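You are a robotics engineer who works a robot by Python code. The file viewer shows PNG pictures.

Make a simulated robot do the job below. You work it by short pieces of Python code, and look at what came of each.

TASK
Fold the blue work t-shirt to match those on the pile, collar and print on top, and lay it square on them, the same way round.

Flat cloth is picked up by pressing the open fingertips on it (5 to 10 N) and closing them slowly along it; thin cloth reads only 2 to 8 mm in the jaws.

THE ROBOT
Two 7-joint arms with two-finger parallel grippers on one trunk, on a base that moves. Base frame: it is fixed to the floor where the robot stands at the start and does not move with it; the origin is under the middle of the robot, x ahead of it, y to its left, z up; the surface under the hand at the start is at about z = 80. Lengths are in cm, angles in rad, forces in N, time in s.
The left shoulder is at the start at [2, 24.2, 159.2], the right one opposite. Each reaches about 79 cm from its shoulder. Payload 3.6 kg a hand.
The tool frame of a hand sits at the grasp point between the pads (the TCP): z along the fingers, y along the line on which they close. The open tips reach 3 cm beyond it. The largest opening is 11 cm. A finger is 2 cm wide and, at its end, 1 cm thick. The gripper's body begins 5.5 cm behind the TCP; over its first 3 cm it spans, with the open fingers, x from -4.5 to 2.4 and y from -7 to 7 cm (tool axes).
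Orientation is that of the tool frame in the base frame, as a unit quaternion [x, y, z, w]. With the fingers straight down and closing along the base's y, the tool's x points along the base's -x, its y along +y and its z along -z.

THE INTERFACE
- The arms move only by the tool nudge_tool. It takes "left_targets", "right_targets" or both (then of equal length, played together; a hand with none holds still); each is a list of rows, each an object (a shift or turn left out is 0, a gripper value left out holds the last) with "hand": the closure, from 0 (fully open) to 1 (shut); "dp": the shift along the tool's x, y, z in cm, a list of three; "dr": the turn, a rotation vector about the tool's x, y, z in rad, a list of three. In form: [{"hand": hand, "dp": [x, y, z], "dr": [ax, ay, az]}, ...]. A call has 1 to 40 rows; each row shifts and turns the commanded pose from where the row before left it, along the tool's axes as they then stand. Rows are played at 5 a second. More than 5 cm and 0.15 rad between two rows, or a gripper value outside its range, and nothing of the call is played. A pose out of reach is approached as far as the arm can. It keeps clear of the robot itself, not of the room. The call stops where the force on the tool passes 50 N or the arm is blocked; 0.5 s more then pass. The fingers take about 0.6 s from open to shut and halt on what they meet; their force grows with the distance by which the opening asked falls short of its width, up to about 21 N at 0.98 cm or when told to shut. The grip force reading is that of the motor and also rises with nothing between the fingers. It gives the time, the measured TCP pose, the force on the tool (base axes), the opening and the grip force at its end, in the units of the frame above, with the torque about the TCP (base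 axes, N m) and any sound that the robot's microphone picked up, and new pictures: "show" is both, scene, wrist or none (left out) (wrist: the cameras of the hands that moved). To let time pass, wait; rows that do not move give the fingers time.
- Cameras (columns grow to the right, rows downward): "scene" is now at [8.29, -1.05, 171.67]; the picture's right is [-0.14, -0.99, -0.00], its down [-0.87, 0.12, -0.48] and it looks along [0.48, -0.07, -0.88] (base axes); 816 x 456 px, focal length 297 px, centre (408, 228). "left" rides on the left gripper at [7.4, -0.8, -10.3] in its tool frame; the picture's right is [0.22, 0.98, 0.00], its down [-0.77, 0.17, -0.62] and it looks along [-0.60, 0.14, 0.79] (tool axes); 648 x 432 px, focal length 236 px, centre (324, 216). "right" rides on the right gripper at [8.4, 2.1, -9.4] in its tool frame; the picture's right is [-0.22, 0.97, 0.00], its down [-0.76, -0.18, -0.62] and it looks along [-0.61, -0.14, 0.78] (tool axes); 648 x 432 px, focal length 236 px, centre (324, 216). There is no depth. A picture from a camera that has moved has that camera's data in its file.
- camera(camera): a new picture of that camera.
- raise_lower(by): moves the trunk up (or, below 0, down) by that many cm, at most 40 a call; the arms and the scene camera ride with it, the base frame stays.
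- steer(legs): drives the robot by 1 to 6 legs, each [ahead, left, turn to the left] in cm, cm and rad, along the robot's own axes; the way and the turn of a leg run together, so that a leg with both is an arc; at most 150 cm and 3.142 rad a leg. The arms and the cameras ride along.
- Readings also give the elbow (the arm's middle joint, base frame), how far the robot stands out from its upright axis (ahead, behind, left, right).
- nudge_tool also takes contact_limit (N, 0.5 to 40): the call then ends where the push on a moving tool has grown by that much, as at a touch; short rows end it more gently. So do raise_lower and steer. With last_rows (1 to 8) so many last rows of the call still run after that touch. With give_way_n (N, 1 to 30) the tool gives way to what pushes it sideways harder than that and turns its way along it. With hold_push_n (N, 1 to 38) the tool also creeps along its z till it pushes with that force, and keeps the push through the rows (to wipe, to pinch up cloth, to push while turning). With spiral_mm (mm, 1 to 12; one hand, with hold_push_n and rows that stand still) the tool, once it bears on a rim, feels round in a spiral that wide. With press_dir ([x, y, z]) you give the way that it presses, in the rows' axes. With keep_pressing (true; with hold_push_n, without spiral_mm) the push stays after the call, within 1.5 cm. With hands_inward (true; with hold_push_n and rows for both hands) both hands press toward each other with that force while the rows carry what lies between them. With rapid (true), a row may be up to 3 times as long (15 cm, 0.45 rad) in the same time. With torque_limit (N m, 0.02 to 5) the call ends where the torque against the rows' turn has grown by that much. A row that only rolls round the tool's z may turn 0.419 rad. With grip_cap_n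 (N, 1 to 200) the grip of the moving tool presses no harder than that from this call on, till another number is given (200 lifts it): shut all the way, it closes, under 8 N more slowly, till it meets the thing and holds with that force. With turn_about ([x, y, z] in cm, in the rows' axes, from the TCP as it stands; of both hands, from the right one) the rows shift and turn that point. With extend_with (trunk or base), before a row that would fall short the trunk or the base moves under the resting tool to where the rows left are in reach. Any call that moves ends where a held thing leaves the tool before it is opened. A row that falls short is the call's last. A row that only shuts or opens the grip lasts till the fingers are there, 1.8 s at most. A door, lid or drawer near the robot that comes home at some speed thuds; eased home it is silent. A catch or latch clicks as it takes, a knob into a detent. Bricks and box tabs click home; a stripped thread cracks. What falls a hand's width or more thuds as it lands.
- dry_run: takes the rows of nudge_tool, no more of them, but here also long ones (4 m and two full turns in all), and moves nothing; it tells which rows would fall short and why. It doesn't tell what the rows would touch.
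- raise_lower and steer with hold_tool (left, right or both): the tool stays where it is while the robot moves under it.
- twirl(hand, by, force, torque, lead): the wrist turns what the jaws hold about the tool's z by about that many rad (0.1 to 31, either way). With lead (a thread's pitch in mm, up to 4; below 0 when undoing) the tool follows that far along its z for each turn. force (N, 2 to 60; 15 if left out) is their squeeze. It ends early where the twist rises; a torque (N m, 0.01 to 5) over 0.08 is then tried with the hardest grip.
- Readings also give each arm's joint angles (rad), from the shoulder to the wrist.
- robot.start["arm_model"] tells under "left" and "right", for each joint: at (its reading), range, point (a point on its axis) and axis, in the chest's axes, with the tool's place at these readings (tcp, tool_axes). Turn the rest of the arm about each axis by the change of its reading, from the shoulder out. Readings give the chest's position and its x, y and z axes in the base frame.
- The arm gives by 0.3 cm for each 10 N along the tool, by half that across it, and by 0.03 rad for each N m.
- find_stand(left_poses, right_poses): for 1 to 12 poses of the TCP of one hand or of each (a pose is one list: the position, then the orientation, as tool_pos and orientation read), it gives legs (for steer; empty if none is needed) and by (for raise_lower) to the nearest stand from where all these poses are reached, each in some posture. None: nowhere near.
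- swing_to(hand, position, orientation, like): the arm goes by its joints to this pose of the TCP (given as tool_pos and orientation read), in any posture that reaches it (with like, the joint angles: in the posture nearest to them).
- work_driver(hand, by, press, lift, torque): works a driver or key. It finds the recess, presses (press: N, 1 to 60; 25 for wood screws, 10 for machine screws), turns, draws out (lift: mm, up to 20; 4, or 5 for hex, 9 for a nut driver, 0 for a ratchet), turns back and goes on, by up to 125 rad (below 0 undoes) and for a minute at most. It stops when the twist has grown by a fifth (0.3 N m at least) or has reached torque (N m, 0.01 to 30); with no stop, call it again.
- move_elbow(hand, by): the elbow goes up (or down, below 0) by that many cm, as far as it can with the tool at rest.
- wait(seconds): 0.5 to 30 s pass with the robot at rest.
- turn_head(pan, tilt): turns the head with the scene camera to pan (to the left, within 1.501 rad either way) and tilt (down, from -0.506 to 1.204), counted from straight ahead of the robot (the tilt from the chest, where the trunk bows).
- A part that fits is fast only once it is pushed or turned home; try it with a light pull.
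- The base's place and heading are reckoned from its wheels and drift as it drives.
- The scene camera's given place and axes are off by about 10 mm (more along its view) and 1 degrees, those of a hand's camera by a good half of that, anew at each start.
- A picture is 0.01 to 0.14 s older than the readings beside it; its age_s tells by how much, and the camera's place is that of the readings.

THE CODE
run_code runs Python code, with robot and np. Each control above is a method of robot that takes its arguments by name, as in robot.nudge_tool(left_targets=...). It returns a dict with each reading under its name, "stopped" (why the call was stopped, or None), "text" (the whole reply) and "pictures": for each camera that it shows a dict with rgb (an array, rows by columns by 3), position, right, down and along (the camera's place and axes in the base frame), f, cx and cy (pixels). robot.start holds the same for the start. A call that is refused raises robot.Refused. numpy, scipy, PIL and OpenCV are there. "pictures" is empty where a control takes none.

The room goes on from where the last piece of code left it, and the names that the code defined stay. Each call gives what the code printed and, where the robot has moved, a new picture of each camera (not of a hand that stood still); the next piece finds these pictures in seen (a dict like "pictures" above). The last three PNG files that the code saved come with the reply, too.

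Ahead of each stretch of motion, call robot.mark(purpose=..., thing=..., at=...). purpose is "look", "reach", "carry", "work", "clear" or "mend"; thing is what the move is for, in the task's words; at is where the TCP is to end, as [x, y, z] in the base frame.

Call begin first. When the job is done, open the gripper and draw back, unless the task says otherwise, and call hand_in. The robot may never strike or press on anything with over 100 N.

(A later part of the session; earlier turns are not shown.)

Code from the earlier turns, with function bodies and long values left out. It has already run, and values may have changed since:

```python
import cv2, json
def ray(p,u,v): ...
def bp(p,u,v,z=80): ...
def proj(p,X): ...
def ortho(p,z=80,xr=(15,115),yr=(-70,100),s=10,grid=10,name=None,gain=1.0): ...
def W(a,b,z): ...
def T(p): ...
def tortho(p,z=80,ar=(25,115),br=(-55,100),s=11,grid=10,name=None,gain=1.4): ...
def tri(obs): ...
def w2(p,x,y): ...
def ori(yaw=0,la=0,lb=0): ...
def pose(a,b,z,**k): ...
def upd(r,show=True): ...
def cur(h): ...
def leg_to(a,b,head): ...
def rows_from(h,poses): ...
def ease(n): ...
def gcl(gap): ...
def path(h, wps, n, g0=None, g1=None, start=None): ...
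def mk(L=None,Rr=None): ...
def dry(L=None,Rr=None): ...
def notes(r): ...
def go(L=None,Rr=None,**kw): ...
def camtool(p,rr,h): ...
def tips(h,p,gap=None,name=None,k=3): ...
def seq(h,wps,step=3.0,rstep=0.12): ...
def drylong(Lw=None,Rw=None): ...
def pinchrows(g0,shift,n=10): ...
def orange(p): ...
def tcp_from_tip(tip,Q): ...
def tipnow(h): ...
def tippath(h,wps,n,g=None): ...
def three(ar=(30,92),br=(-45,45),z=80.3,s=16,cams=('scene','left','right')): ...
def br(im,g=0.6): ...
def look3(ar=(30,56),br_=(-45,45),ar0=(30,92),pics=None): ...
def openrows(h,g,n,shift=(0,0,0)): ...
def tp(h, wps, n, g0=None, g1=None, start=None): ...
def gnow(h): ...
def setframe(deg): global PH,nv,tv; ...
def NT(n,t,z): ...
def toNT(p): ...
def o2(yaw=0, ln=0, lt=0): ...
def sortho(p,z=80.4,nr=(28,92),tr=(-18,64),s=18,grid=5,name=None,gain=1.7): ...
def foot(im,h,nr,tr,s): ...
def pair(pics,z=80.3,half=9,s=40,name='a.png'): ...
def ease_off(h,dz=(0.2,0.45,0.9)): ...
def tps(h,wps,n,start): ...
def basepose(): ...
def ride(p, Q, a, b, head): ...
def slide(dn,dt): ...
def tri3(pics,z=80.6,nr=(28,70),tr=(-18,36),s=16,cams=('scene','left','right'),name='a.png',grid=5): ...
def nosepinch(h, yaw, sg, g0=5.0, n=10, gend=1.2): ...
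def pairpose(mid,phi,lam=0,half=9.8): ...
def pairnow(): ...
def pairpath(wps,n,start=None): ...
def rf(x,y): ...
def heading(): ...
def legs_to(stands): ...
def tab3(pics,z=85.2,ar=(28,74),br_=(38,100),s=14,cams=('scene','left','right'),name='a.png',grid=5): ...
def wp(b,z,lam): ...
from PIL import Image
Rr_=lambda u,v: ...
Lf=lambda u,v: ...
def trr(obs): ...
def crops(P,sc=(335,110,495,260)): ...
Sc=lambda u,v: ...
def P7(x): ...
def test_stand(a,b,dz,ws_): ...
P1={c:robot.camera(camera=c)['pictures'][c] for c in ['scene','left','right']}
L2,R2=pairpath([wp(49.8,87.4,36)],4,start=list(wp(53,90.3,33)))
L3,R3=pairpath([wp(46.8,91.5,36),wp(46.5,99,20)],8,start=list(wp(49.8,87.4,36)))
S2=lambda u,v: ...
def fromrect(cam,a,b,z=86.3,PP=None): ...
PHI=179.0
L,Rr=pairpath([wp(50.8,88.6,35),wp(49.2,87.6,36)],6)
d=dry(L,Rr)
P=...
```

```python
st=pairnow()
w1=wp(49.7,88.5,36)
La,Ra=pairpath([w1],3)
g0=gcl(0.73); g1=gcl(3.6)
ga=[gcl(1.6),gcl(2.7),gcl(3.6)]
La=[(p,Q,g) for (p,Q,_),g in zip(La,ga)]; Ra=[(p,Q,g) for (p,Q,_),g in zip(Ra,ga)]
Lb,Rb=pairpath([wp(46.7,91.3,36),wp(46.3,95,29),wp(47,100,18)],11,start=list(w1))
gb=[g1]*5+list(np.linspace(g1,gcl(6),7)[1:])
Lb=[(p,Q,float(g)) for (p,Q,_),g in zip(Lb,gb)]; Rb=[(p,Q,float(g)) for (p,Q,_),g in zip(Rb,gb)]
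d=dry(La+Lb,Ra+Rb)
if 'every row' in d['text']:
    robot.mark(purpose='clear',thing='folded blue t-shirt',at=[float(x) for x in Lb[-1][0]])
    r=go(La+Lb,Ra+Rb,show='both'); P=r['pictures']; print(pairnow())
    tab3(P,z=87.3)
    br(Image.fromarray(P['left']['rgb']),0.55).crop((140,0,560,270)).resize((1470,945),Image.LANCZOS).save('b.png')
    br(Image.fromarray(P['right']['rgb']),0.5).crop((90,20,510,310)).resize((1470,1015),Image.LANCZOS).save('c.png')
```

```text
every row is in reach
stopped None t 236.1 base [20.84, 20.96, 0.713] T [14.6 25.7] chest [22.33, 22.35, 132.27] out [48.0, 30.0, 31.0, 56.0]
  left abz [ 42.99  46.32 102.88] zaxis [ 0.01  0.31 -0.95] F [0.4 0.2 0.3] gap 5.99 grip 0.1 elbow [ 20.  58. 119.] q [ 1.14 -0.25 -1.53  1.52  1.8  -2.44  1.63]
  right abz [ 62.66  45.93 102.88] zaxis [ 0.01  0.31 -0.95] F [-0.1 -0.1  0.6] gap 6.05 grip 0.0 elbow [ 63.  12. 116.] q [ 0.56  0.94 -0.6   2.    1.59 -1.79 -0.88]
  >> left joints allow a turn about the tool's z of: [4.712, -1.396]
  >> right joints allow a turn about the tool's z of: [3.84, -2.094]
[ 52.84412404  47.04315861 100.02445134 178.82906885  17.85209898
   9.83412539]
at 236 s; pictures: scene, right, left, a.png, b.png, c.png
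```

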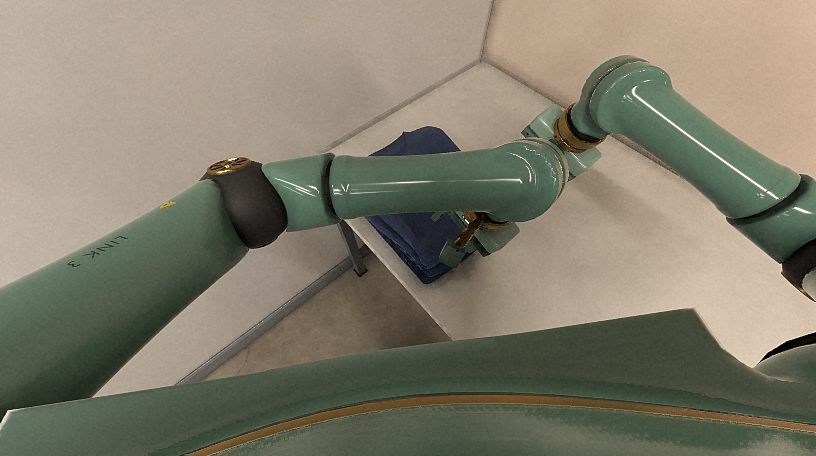

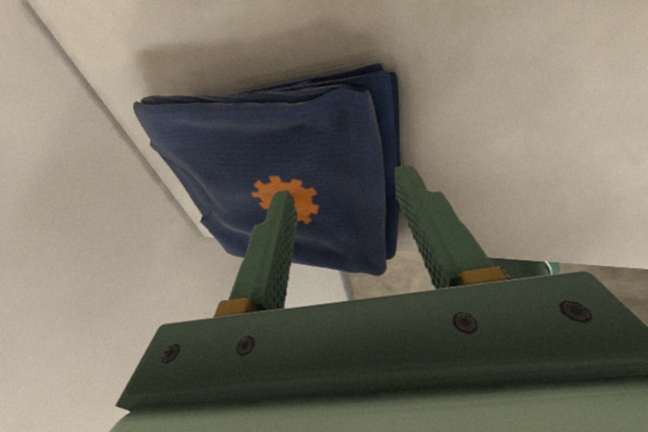

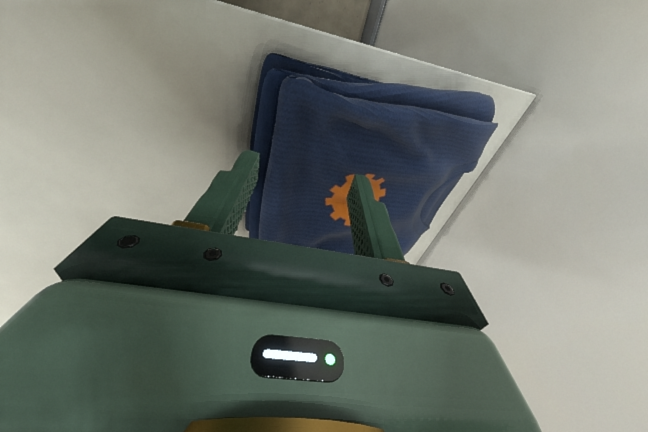

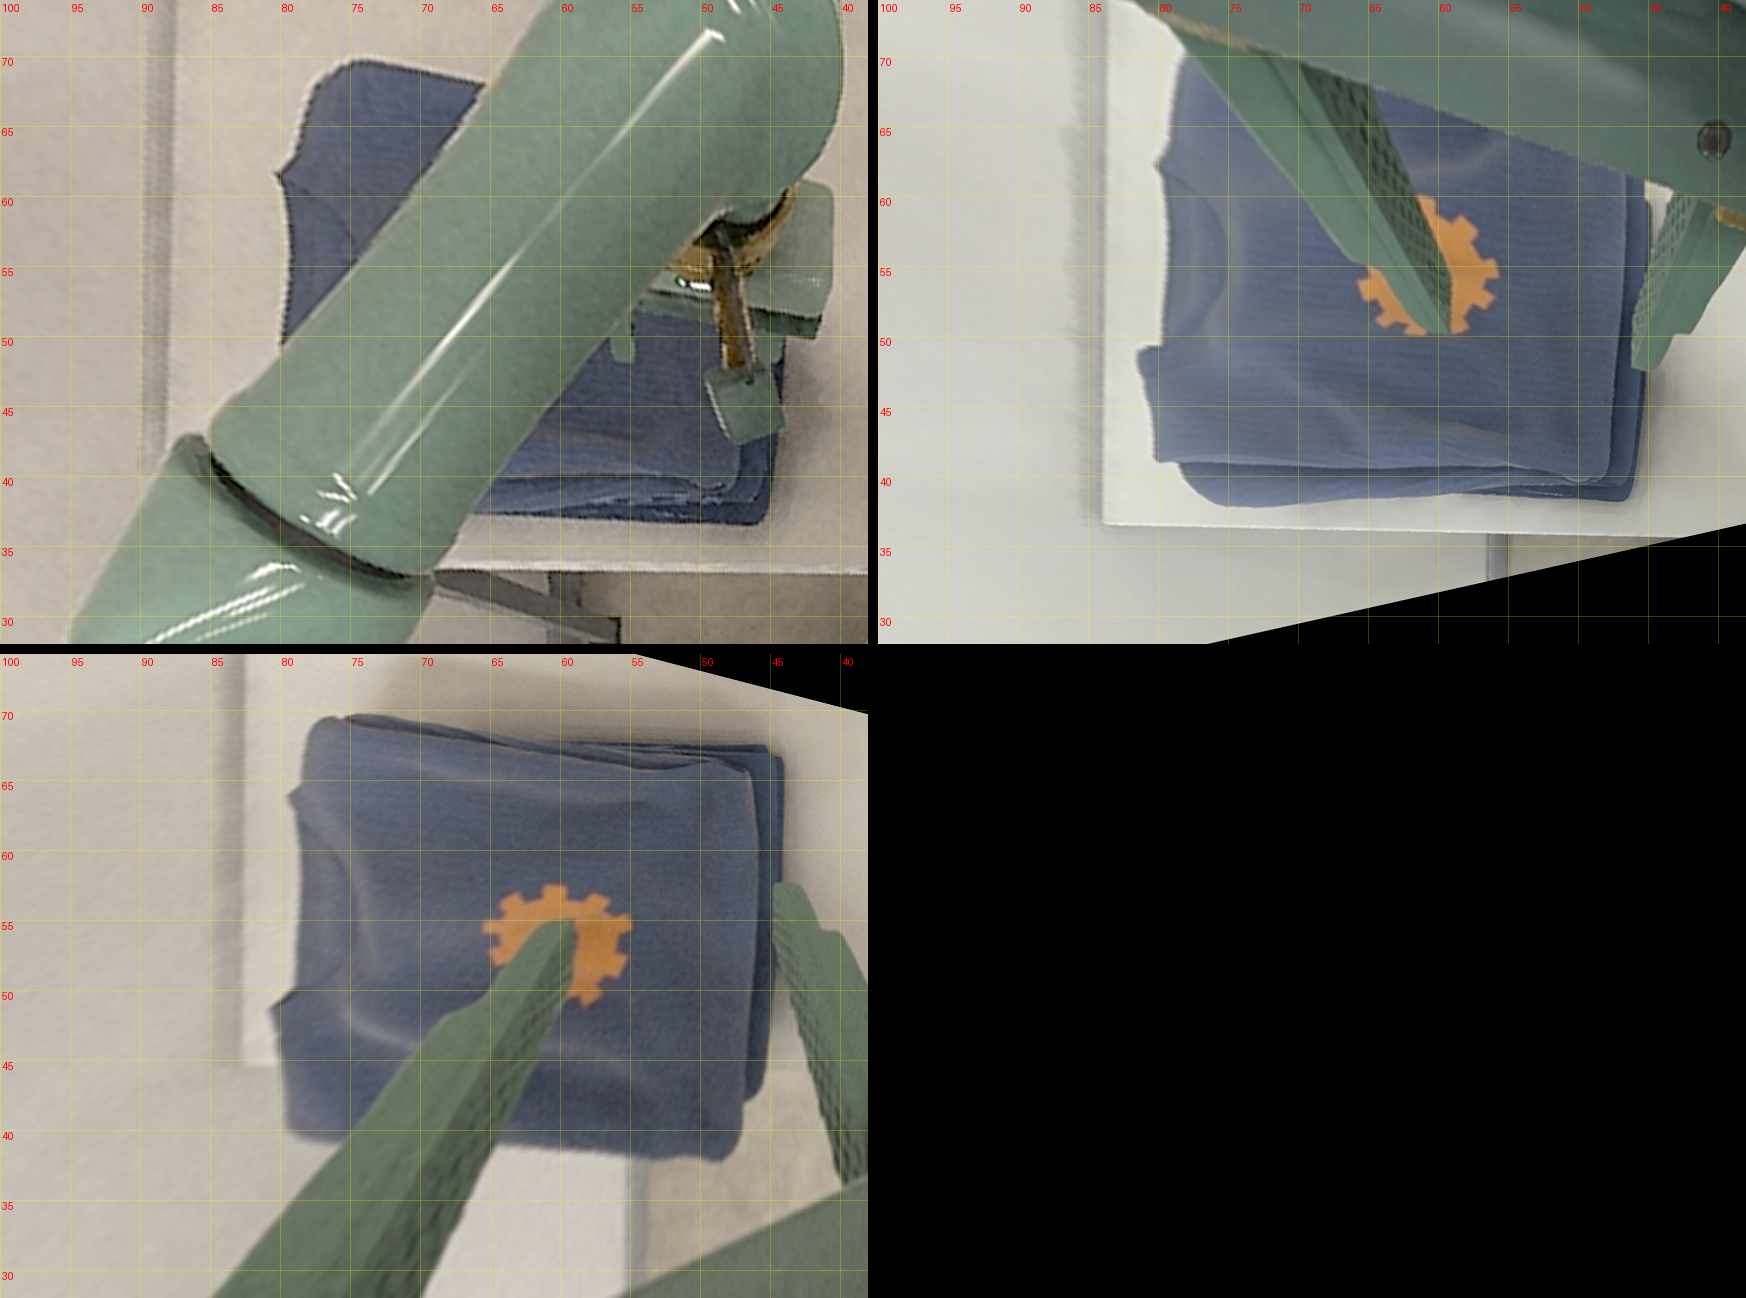

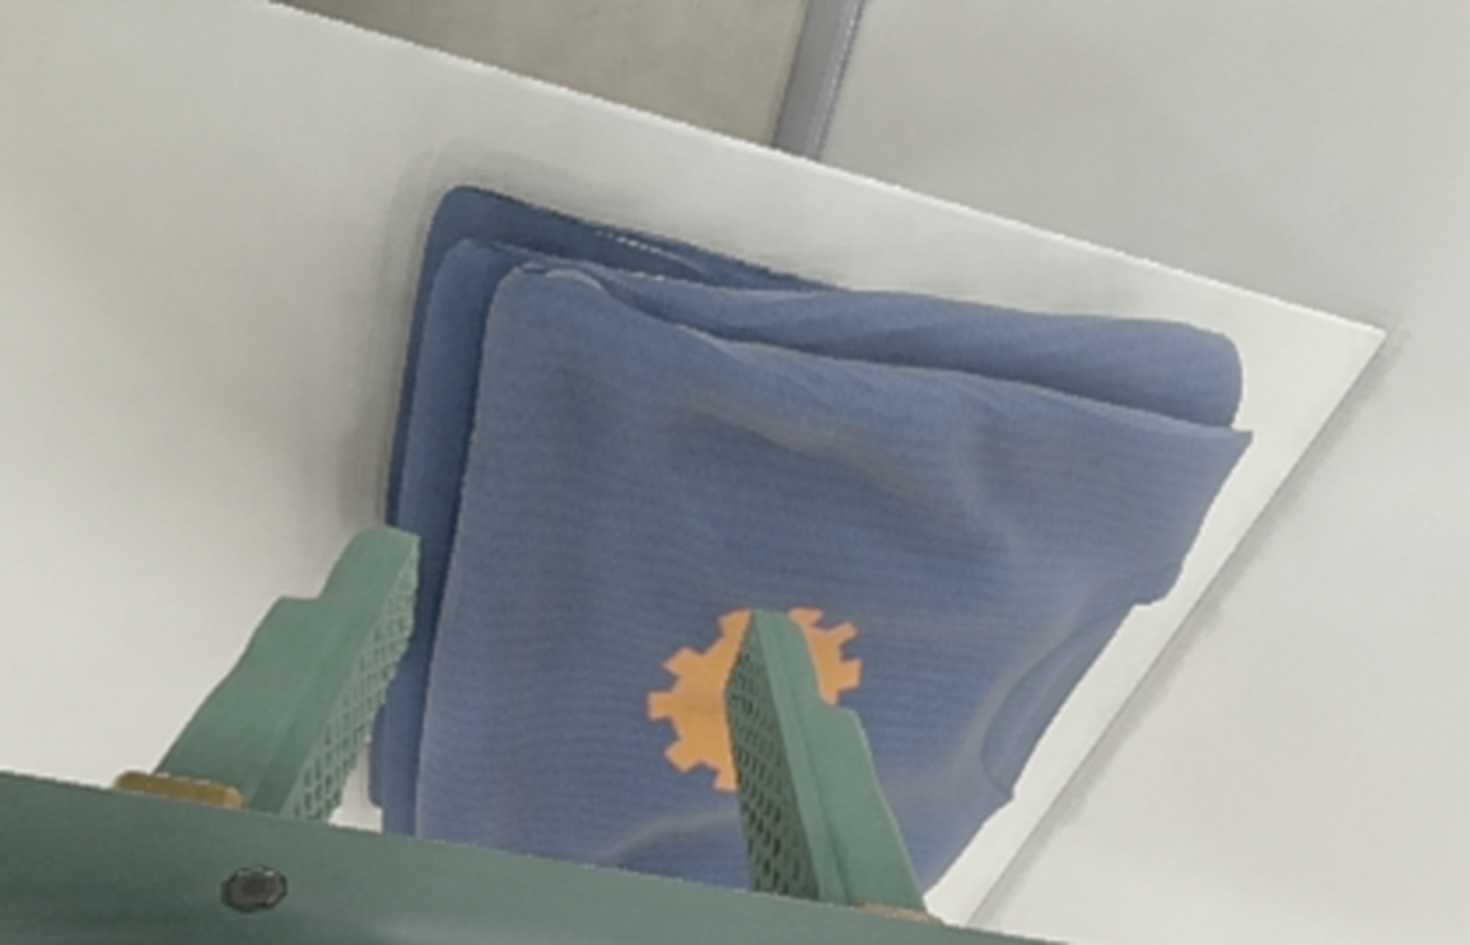

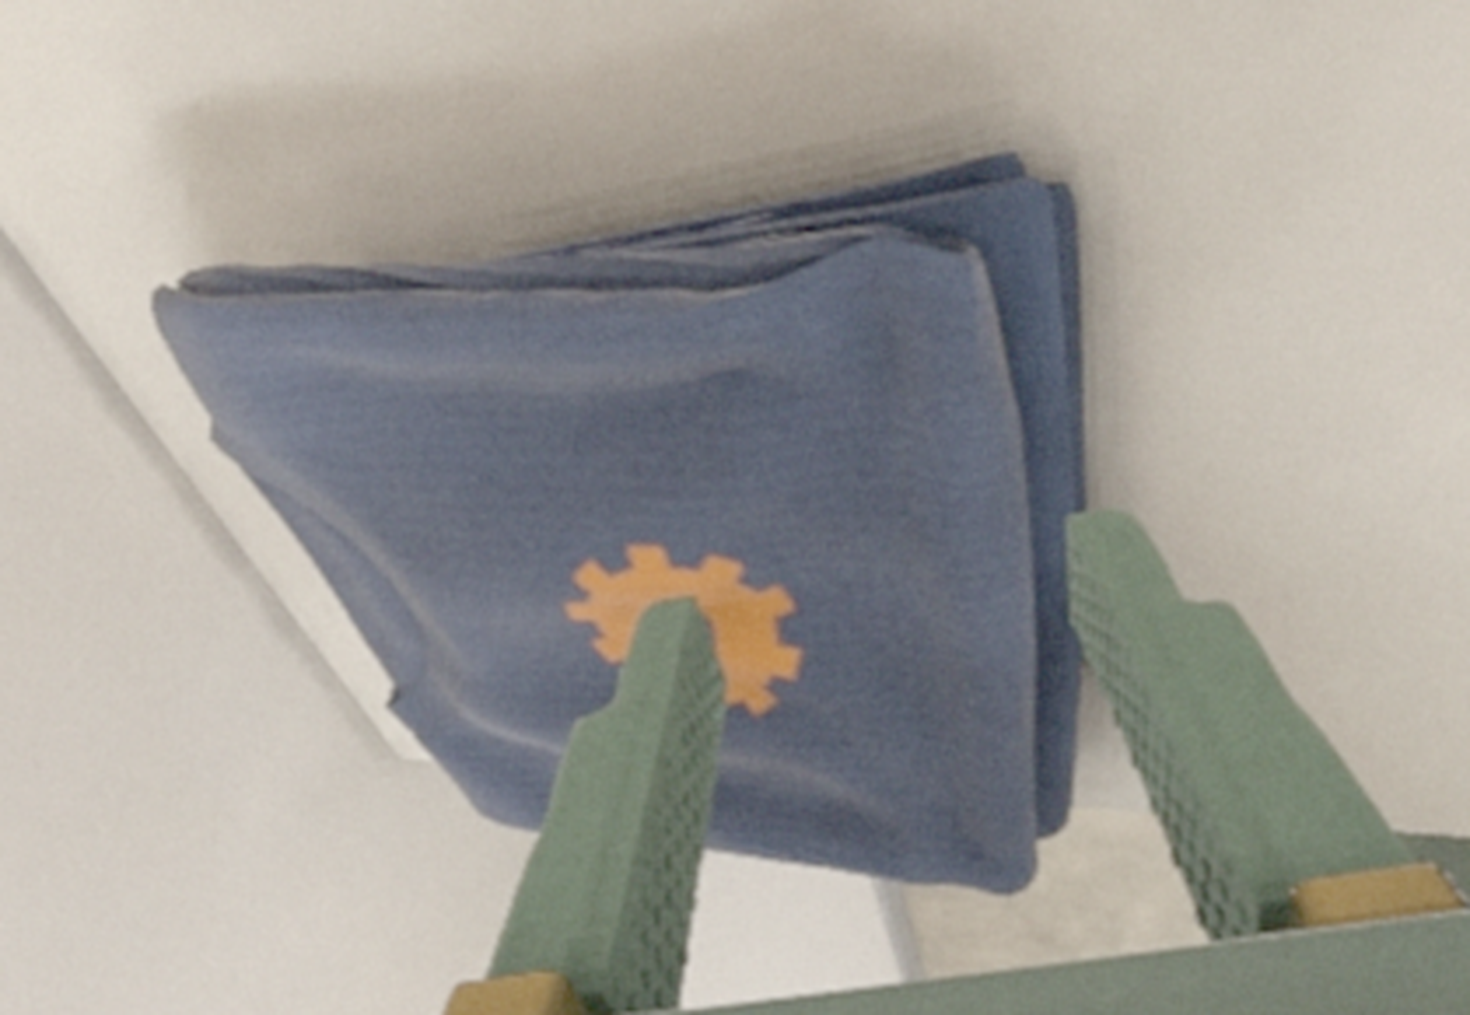

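```python
Lf=lambda u,v:(P['left'],140+u/3.5,v/3.5); Rr_=lambda u,v:(P['right'],90+u/3.5,20+v/3.5)
for k in P: print(k,np.round(T(P[k]['position']),1))
print('fold near corner',trr([Lf(505,280),Rr_(1028,885)]))
print('pile fold near corner',trr([Lf(447,255),Rr_(1062,830)]))
print('collar near tip',trr([Lf(1165,598),Rr_(390,705),fromrect('scene',46.8,81.6,87.3)]))
print('collar far tip',trr([Lf(1013,797),Rr_(212,435),fromrect('scene',61.7,80.3,87.3)]))
print('shoulder near',trr([Lf(1251,433),Rr_(485,815),fromrect('scene',40.3,79.4,87.3)]))
print('fold far corner',[np.round(T(bp(*Rr_(975,247),z)),1) for z in (87.5,88.5)])
print('pile fold far corner',[np.round(T(bp(*Rr_(1042,190),z)),1) for z in (85,86)])
print('shoulder far',trr([Rr_(157,297),fromrect('scene',68.6,77.0,87.3)]))
print('hem near',trr([Lf(1215,335),fromrect('scene',36.9,76.6,87.3)]))
```

```text
scene [ 21.5  34.1 144.7]
right [ 70.8  41.9 111. ]
left [ 35.4  42.8 112.6]
fold near corner (array([39.9, 47.6, 88.3]), [[-3.4, -0.8], [-2.0, 0.1]])
pile fold near corner (array([40.2, 46.5, 85.1]), [[-3.9, -0.8], [-2.4, 0.1]])
collar near tip (array([48.1, 82. , 86.6]), [[2.1, -6.2], [-1.6, 0.4], [3.3, -1.7]])
collar far tip (array([63.4, 82.1, 85.5]), [[-1.2, -1.5], [0.4, 1.0], [0.4, -1.6]])
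shoulder near (array([40.5, 79. , 87.7]), [[0.4, -3.5], [-1.3, 0.4], [1.3, -0.6]])
fold far corner [array([65.7, 46.5, 87.5]), array([65.9, 46.3, 88.5])]
pile fold far corner [array([66.2, 45.1, 85. ]), array([66.4, 45. , 86. ])]
shoulder far (array([69.2, 77.6, 86.7]), [[1.3, 0.2], [-0.0, -0.5]])
hem near (array([38.2, 79.6, 83.3]), [[0.0, -1.3], [0.3, -0.7]])
at 236 s; pictures: none, as the robot has not moved
```

```python
QL=cur('left')[1]; QR=cur('right')[1]
QL2=ori(yaw=PHI+180+20); QR2=ori(yaw=PHI)
print((QL2*QL.inv()).magnitude(),(QR2*QR.inv()).magnitude())
ok=False
for tl,tr_ in [((24,62,108),(62,32,106)),((27,62,110),(64,34,106)),((22,66,108),(64,34,106))]:
    L=tp('left',[(tl,QL2)],12,g0=gcl(6),g1=0.0); Rr=tp('right',[(tr_,QR2)],12,g0=gcl(6),g1=0.0)
    d=dry(L,Rr)
    if 'every row' in d['text']: ok=True; print(tl,tr_); break
if ok:
    robot.mark(purpose='clear',thing='folded blue t-shirt',at=[float(x) for x in L[-1][0]])
    r=go(L,Rr,show='both'); P=r['pictures']
    br(Image.fromarray(P['scene']['rgb']),0.6).crop((310,90,550,310)).resize((1200,1100),Image.LANCZOS).save('b.png')
    i0=tortho(P1['scene'],z=85.2,ar=(28,78),br=(36,92),s=15,grid=5,gain=1.6); i1=tortho(P['scene'],z=87.5,ar=(28,78),br=(36,92),s=15,grid=5,gain=1.6)
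    c=Image.new('RGB',(i0.width*2+10,i0.height)); c.paste(i0,(0,0)); c.paste(i1,(i0.width+10,0)); c.save('a.png')
```

```text
0.46874209017790863 0.3105562098285952
every row is in reach
(24, 62, 108) (62, 32, 106)
stopped None t 239.4 base [20.84, 20.96, 0.713] T [14.6 25.7] chest [22.35, 22.37, 132.2] out [41.0, 30.0, 47.0, 62.0]
  left abz [ 23.95  61.85 110.98] zaxis [-0.  0. -1.] F [1.5 0.8 0.6] gap 10.77 grip 0.0 elbow [ -2.  73. 124.] q [ 1.28  0.62 -1.26  2.17  2.22 -2.28  1.66]
  right abz [ 62.01  32.05 108.94] zaxis [-0. -0. -1.] F [ 0.2 -0.   0.2] gap 10.99 grip 0.0 elbow [ 65.   3. 127.] q [ 0.58  1.39 -0.6   2.28  2.06 -1.98 -0.69]
  >> left joints allow a turn about the tool's z of: [5.061, -1.571]
  >> right joints allow a turn about the tool's z of: [3.665, -2.793]
at 239 s; pictures: scene, right, left, b.png, a.png
```

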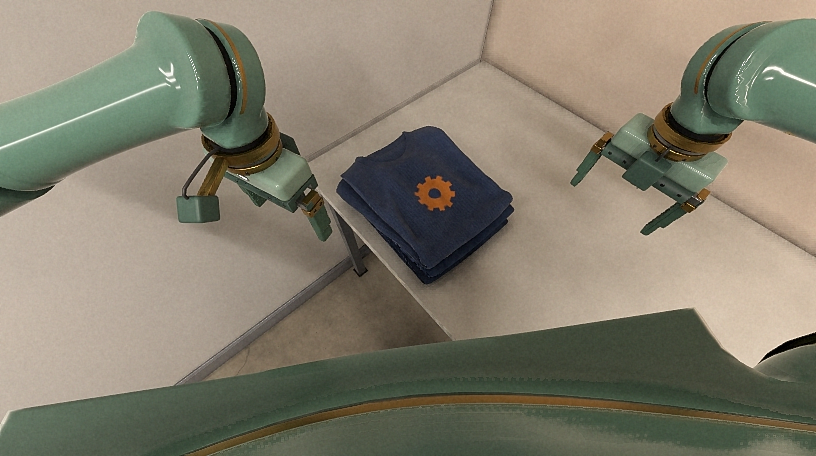

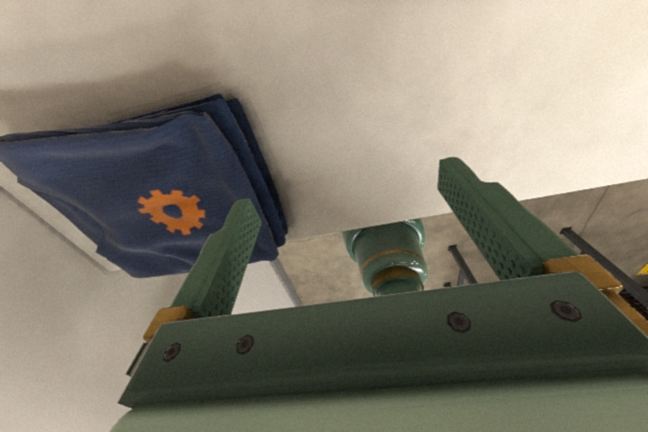

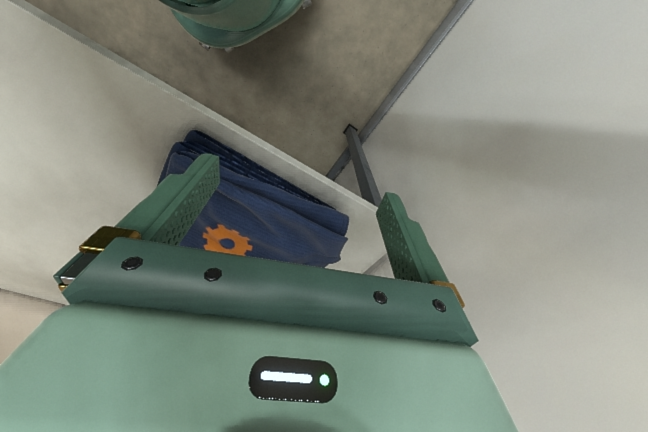

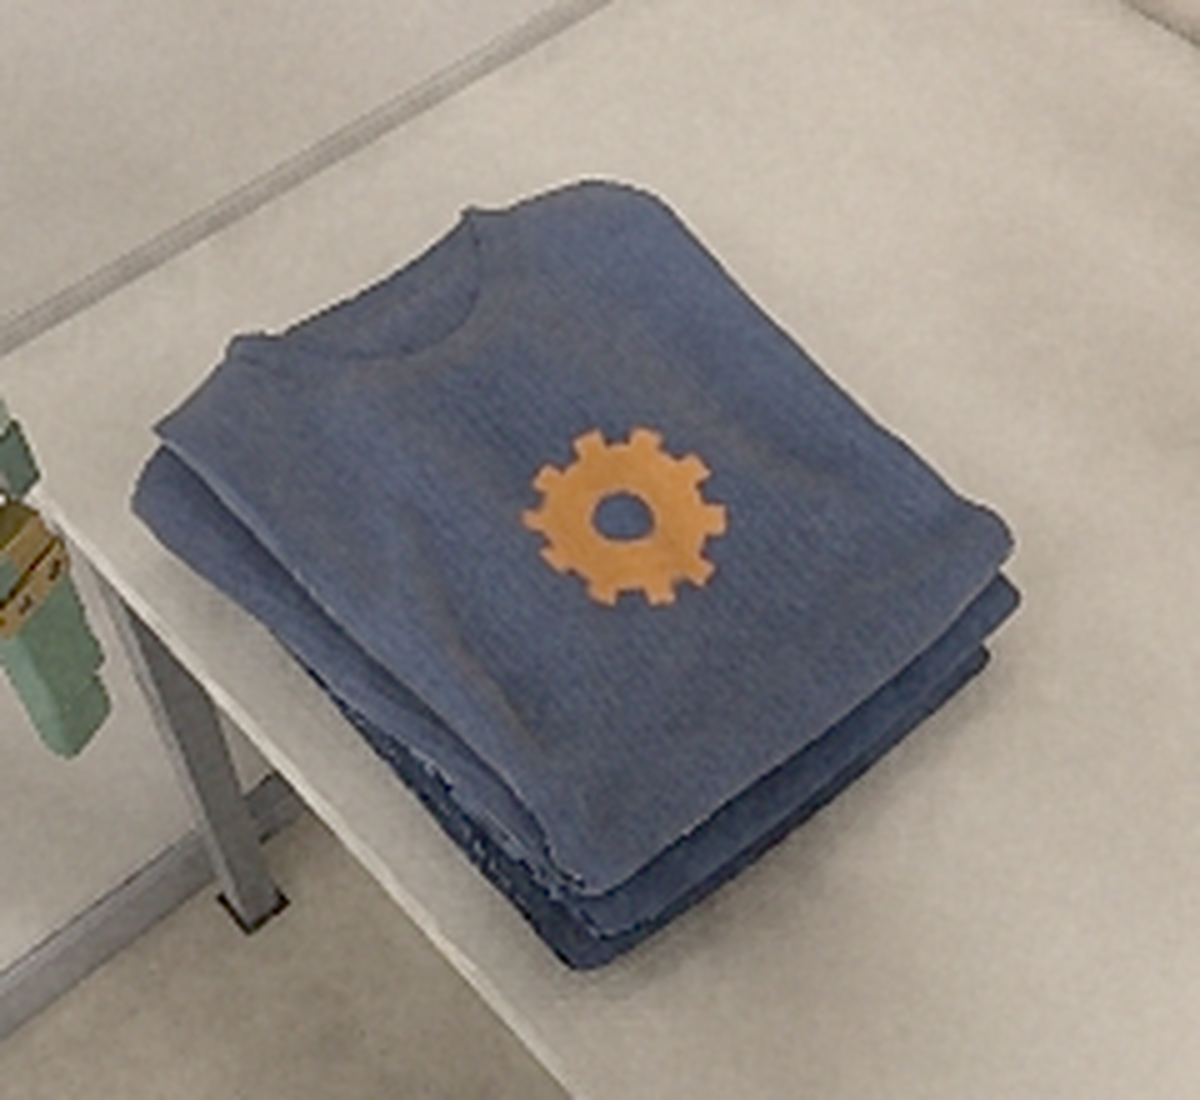

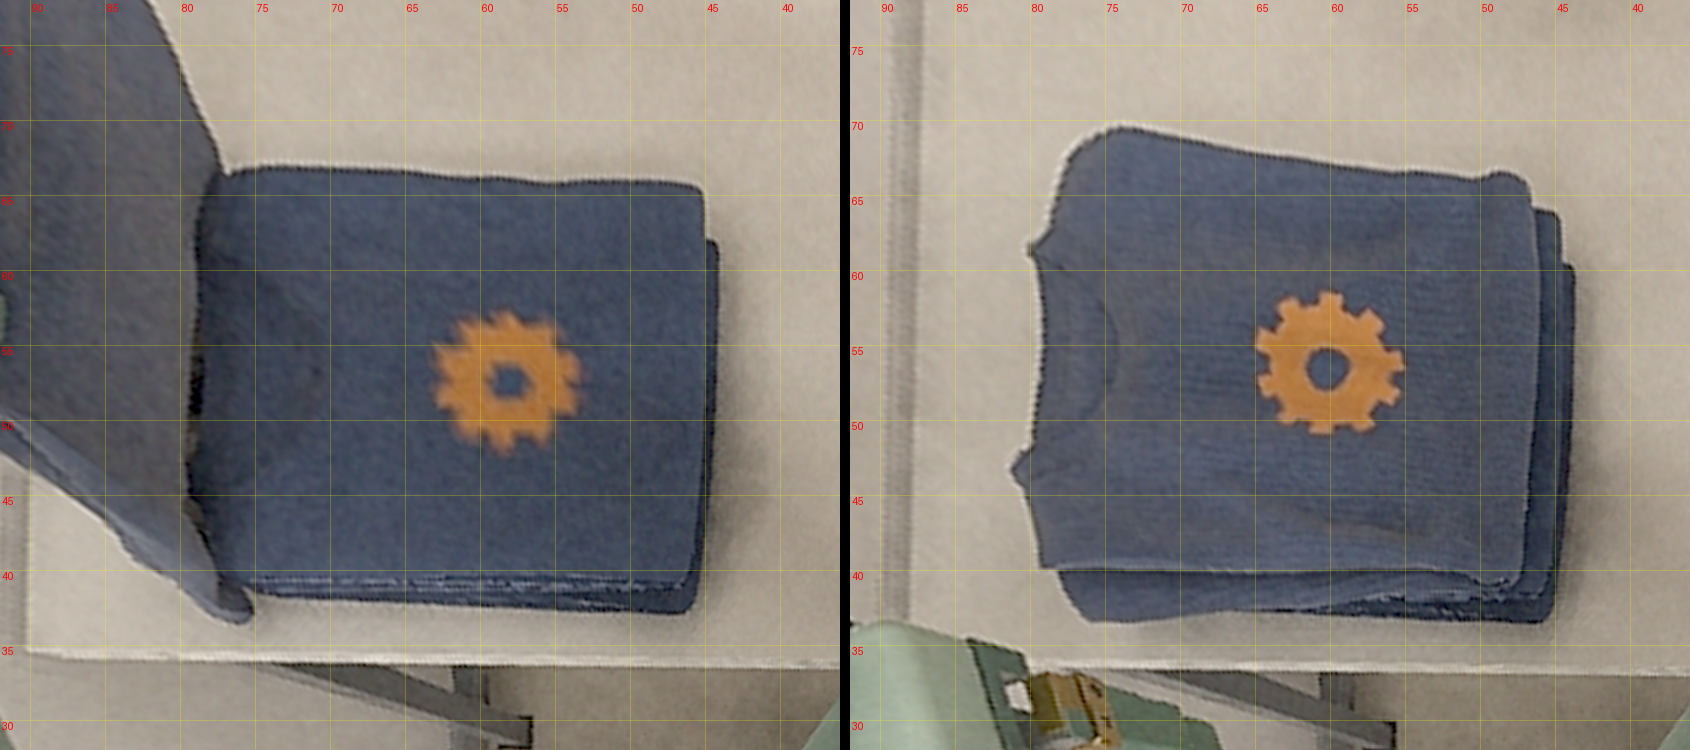

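```python
r=robot.wait(seconds=2); P2=robot.camera(camera='scene')['pictures']['scene']
a_=cv2.GaussianBlur(P['scene']['rgb'][110:300,330:530].astype(np.float32),(0,0),1.2); b_=cv2.GaussianBlur(P2['rgb'][110:300,330:530].astype(np.float32),(0,0),1.2)
print('max diff',np.abs(a_-b_).max(),'mean',np.abs(a_-b_).mean(), r['left_finger_gap'], r['right_finger_gap'])
```

```text
max diff 7.2033615 mean 1.1269293 10.77 10.99
at 241 s; pictures: scene
```

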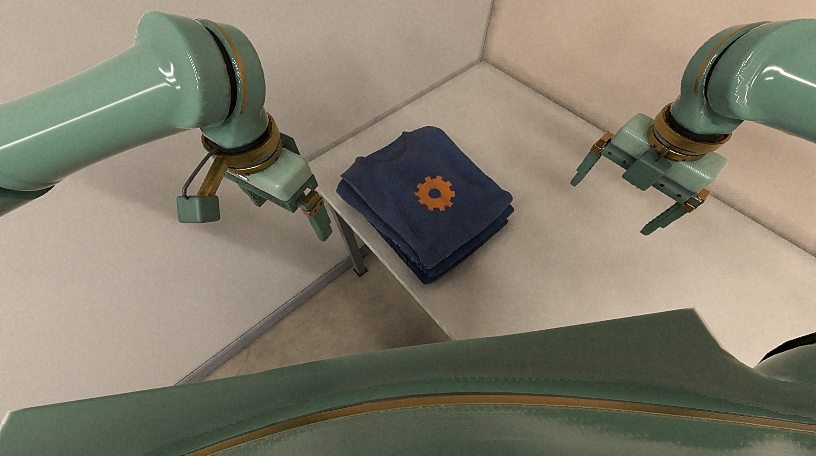

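Request:
hand_in()

```text
Handed in.
```

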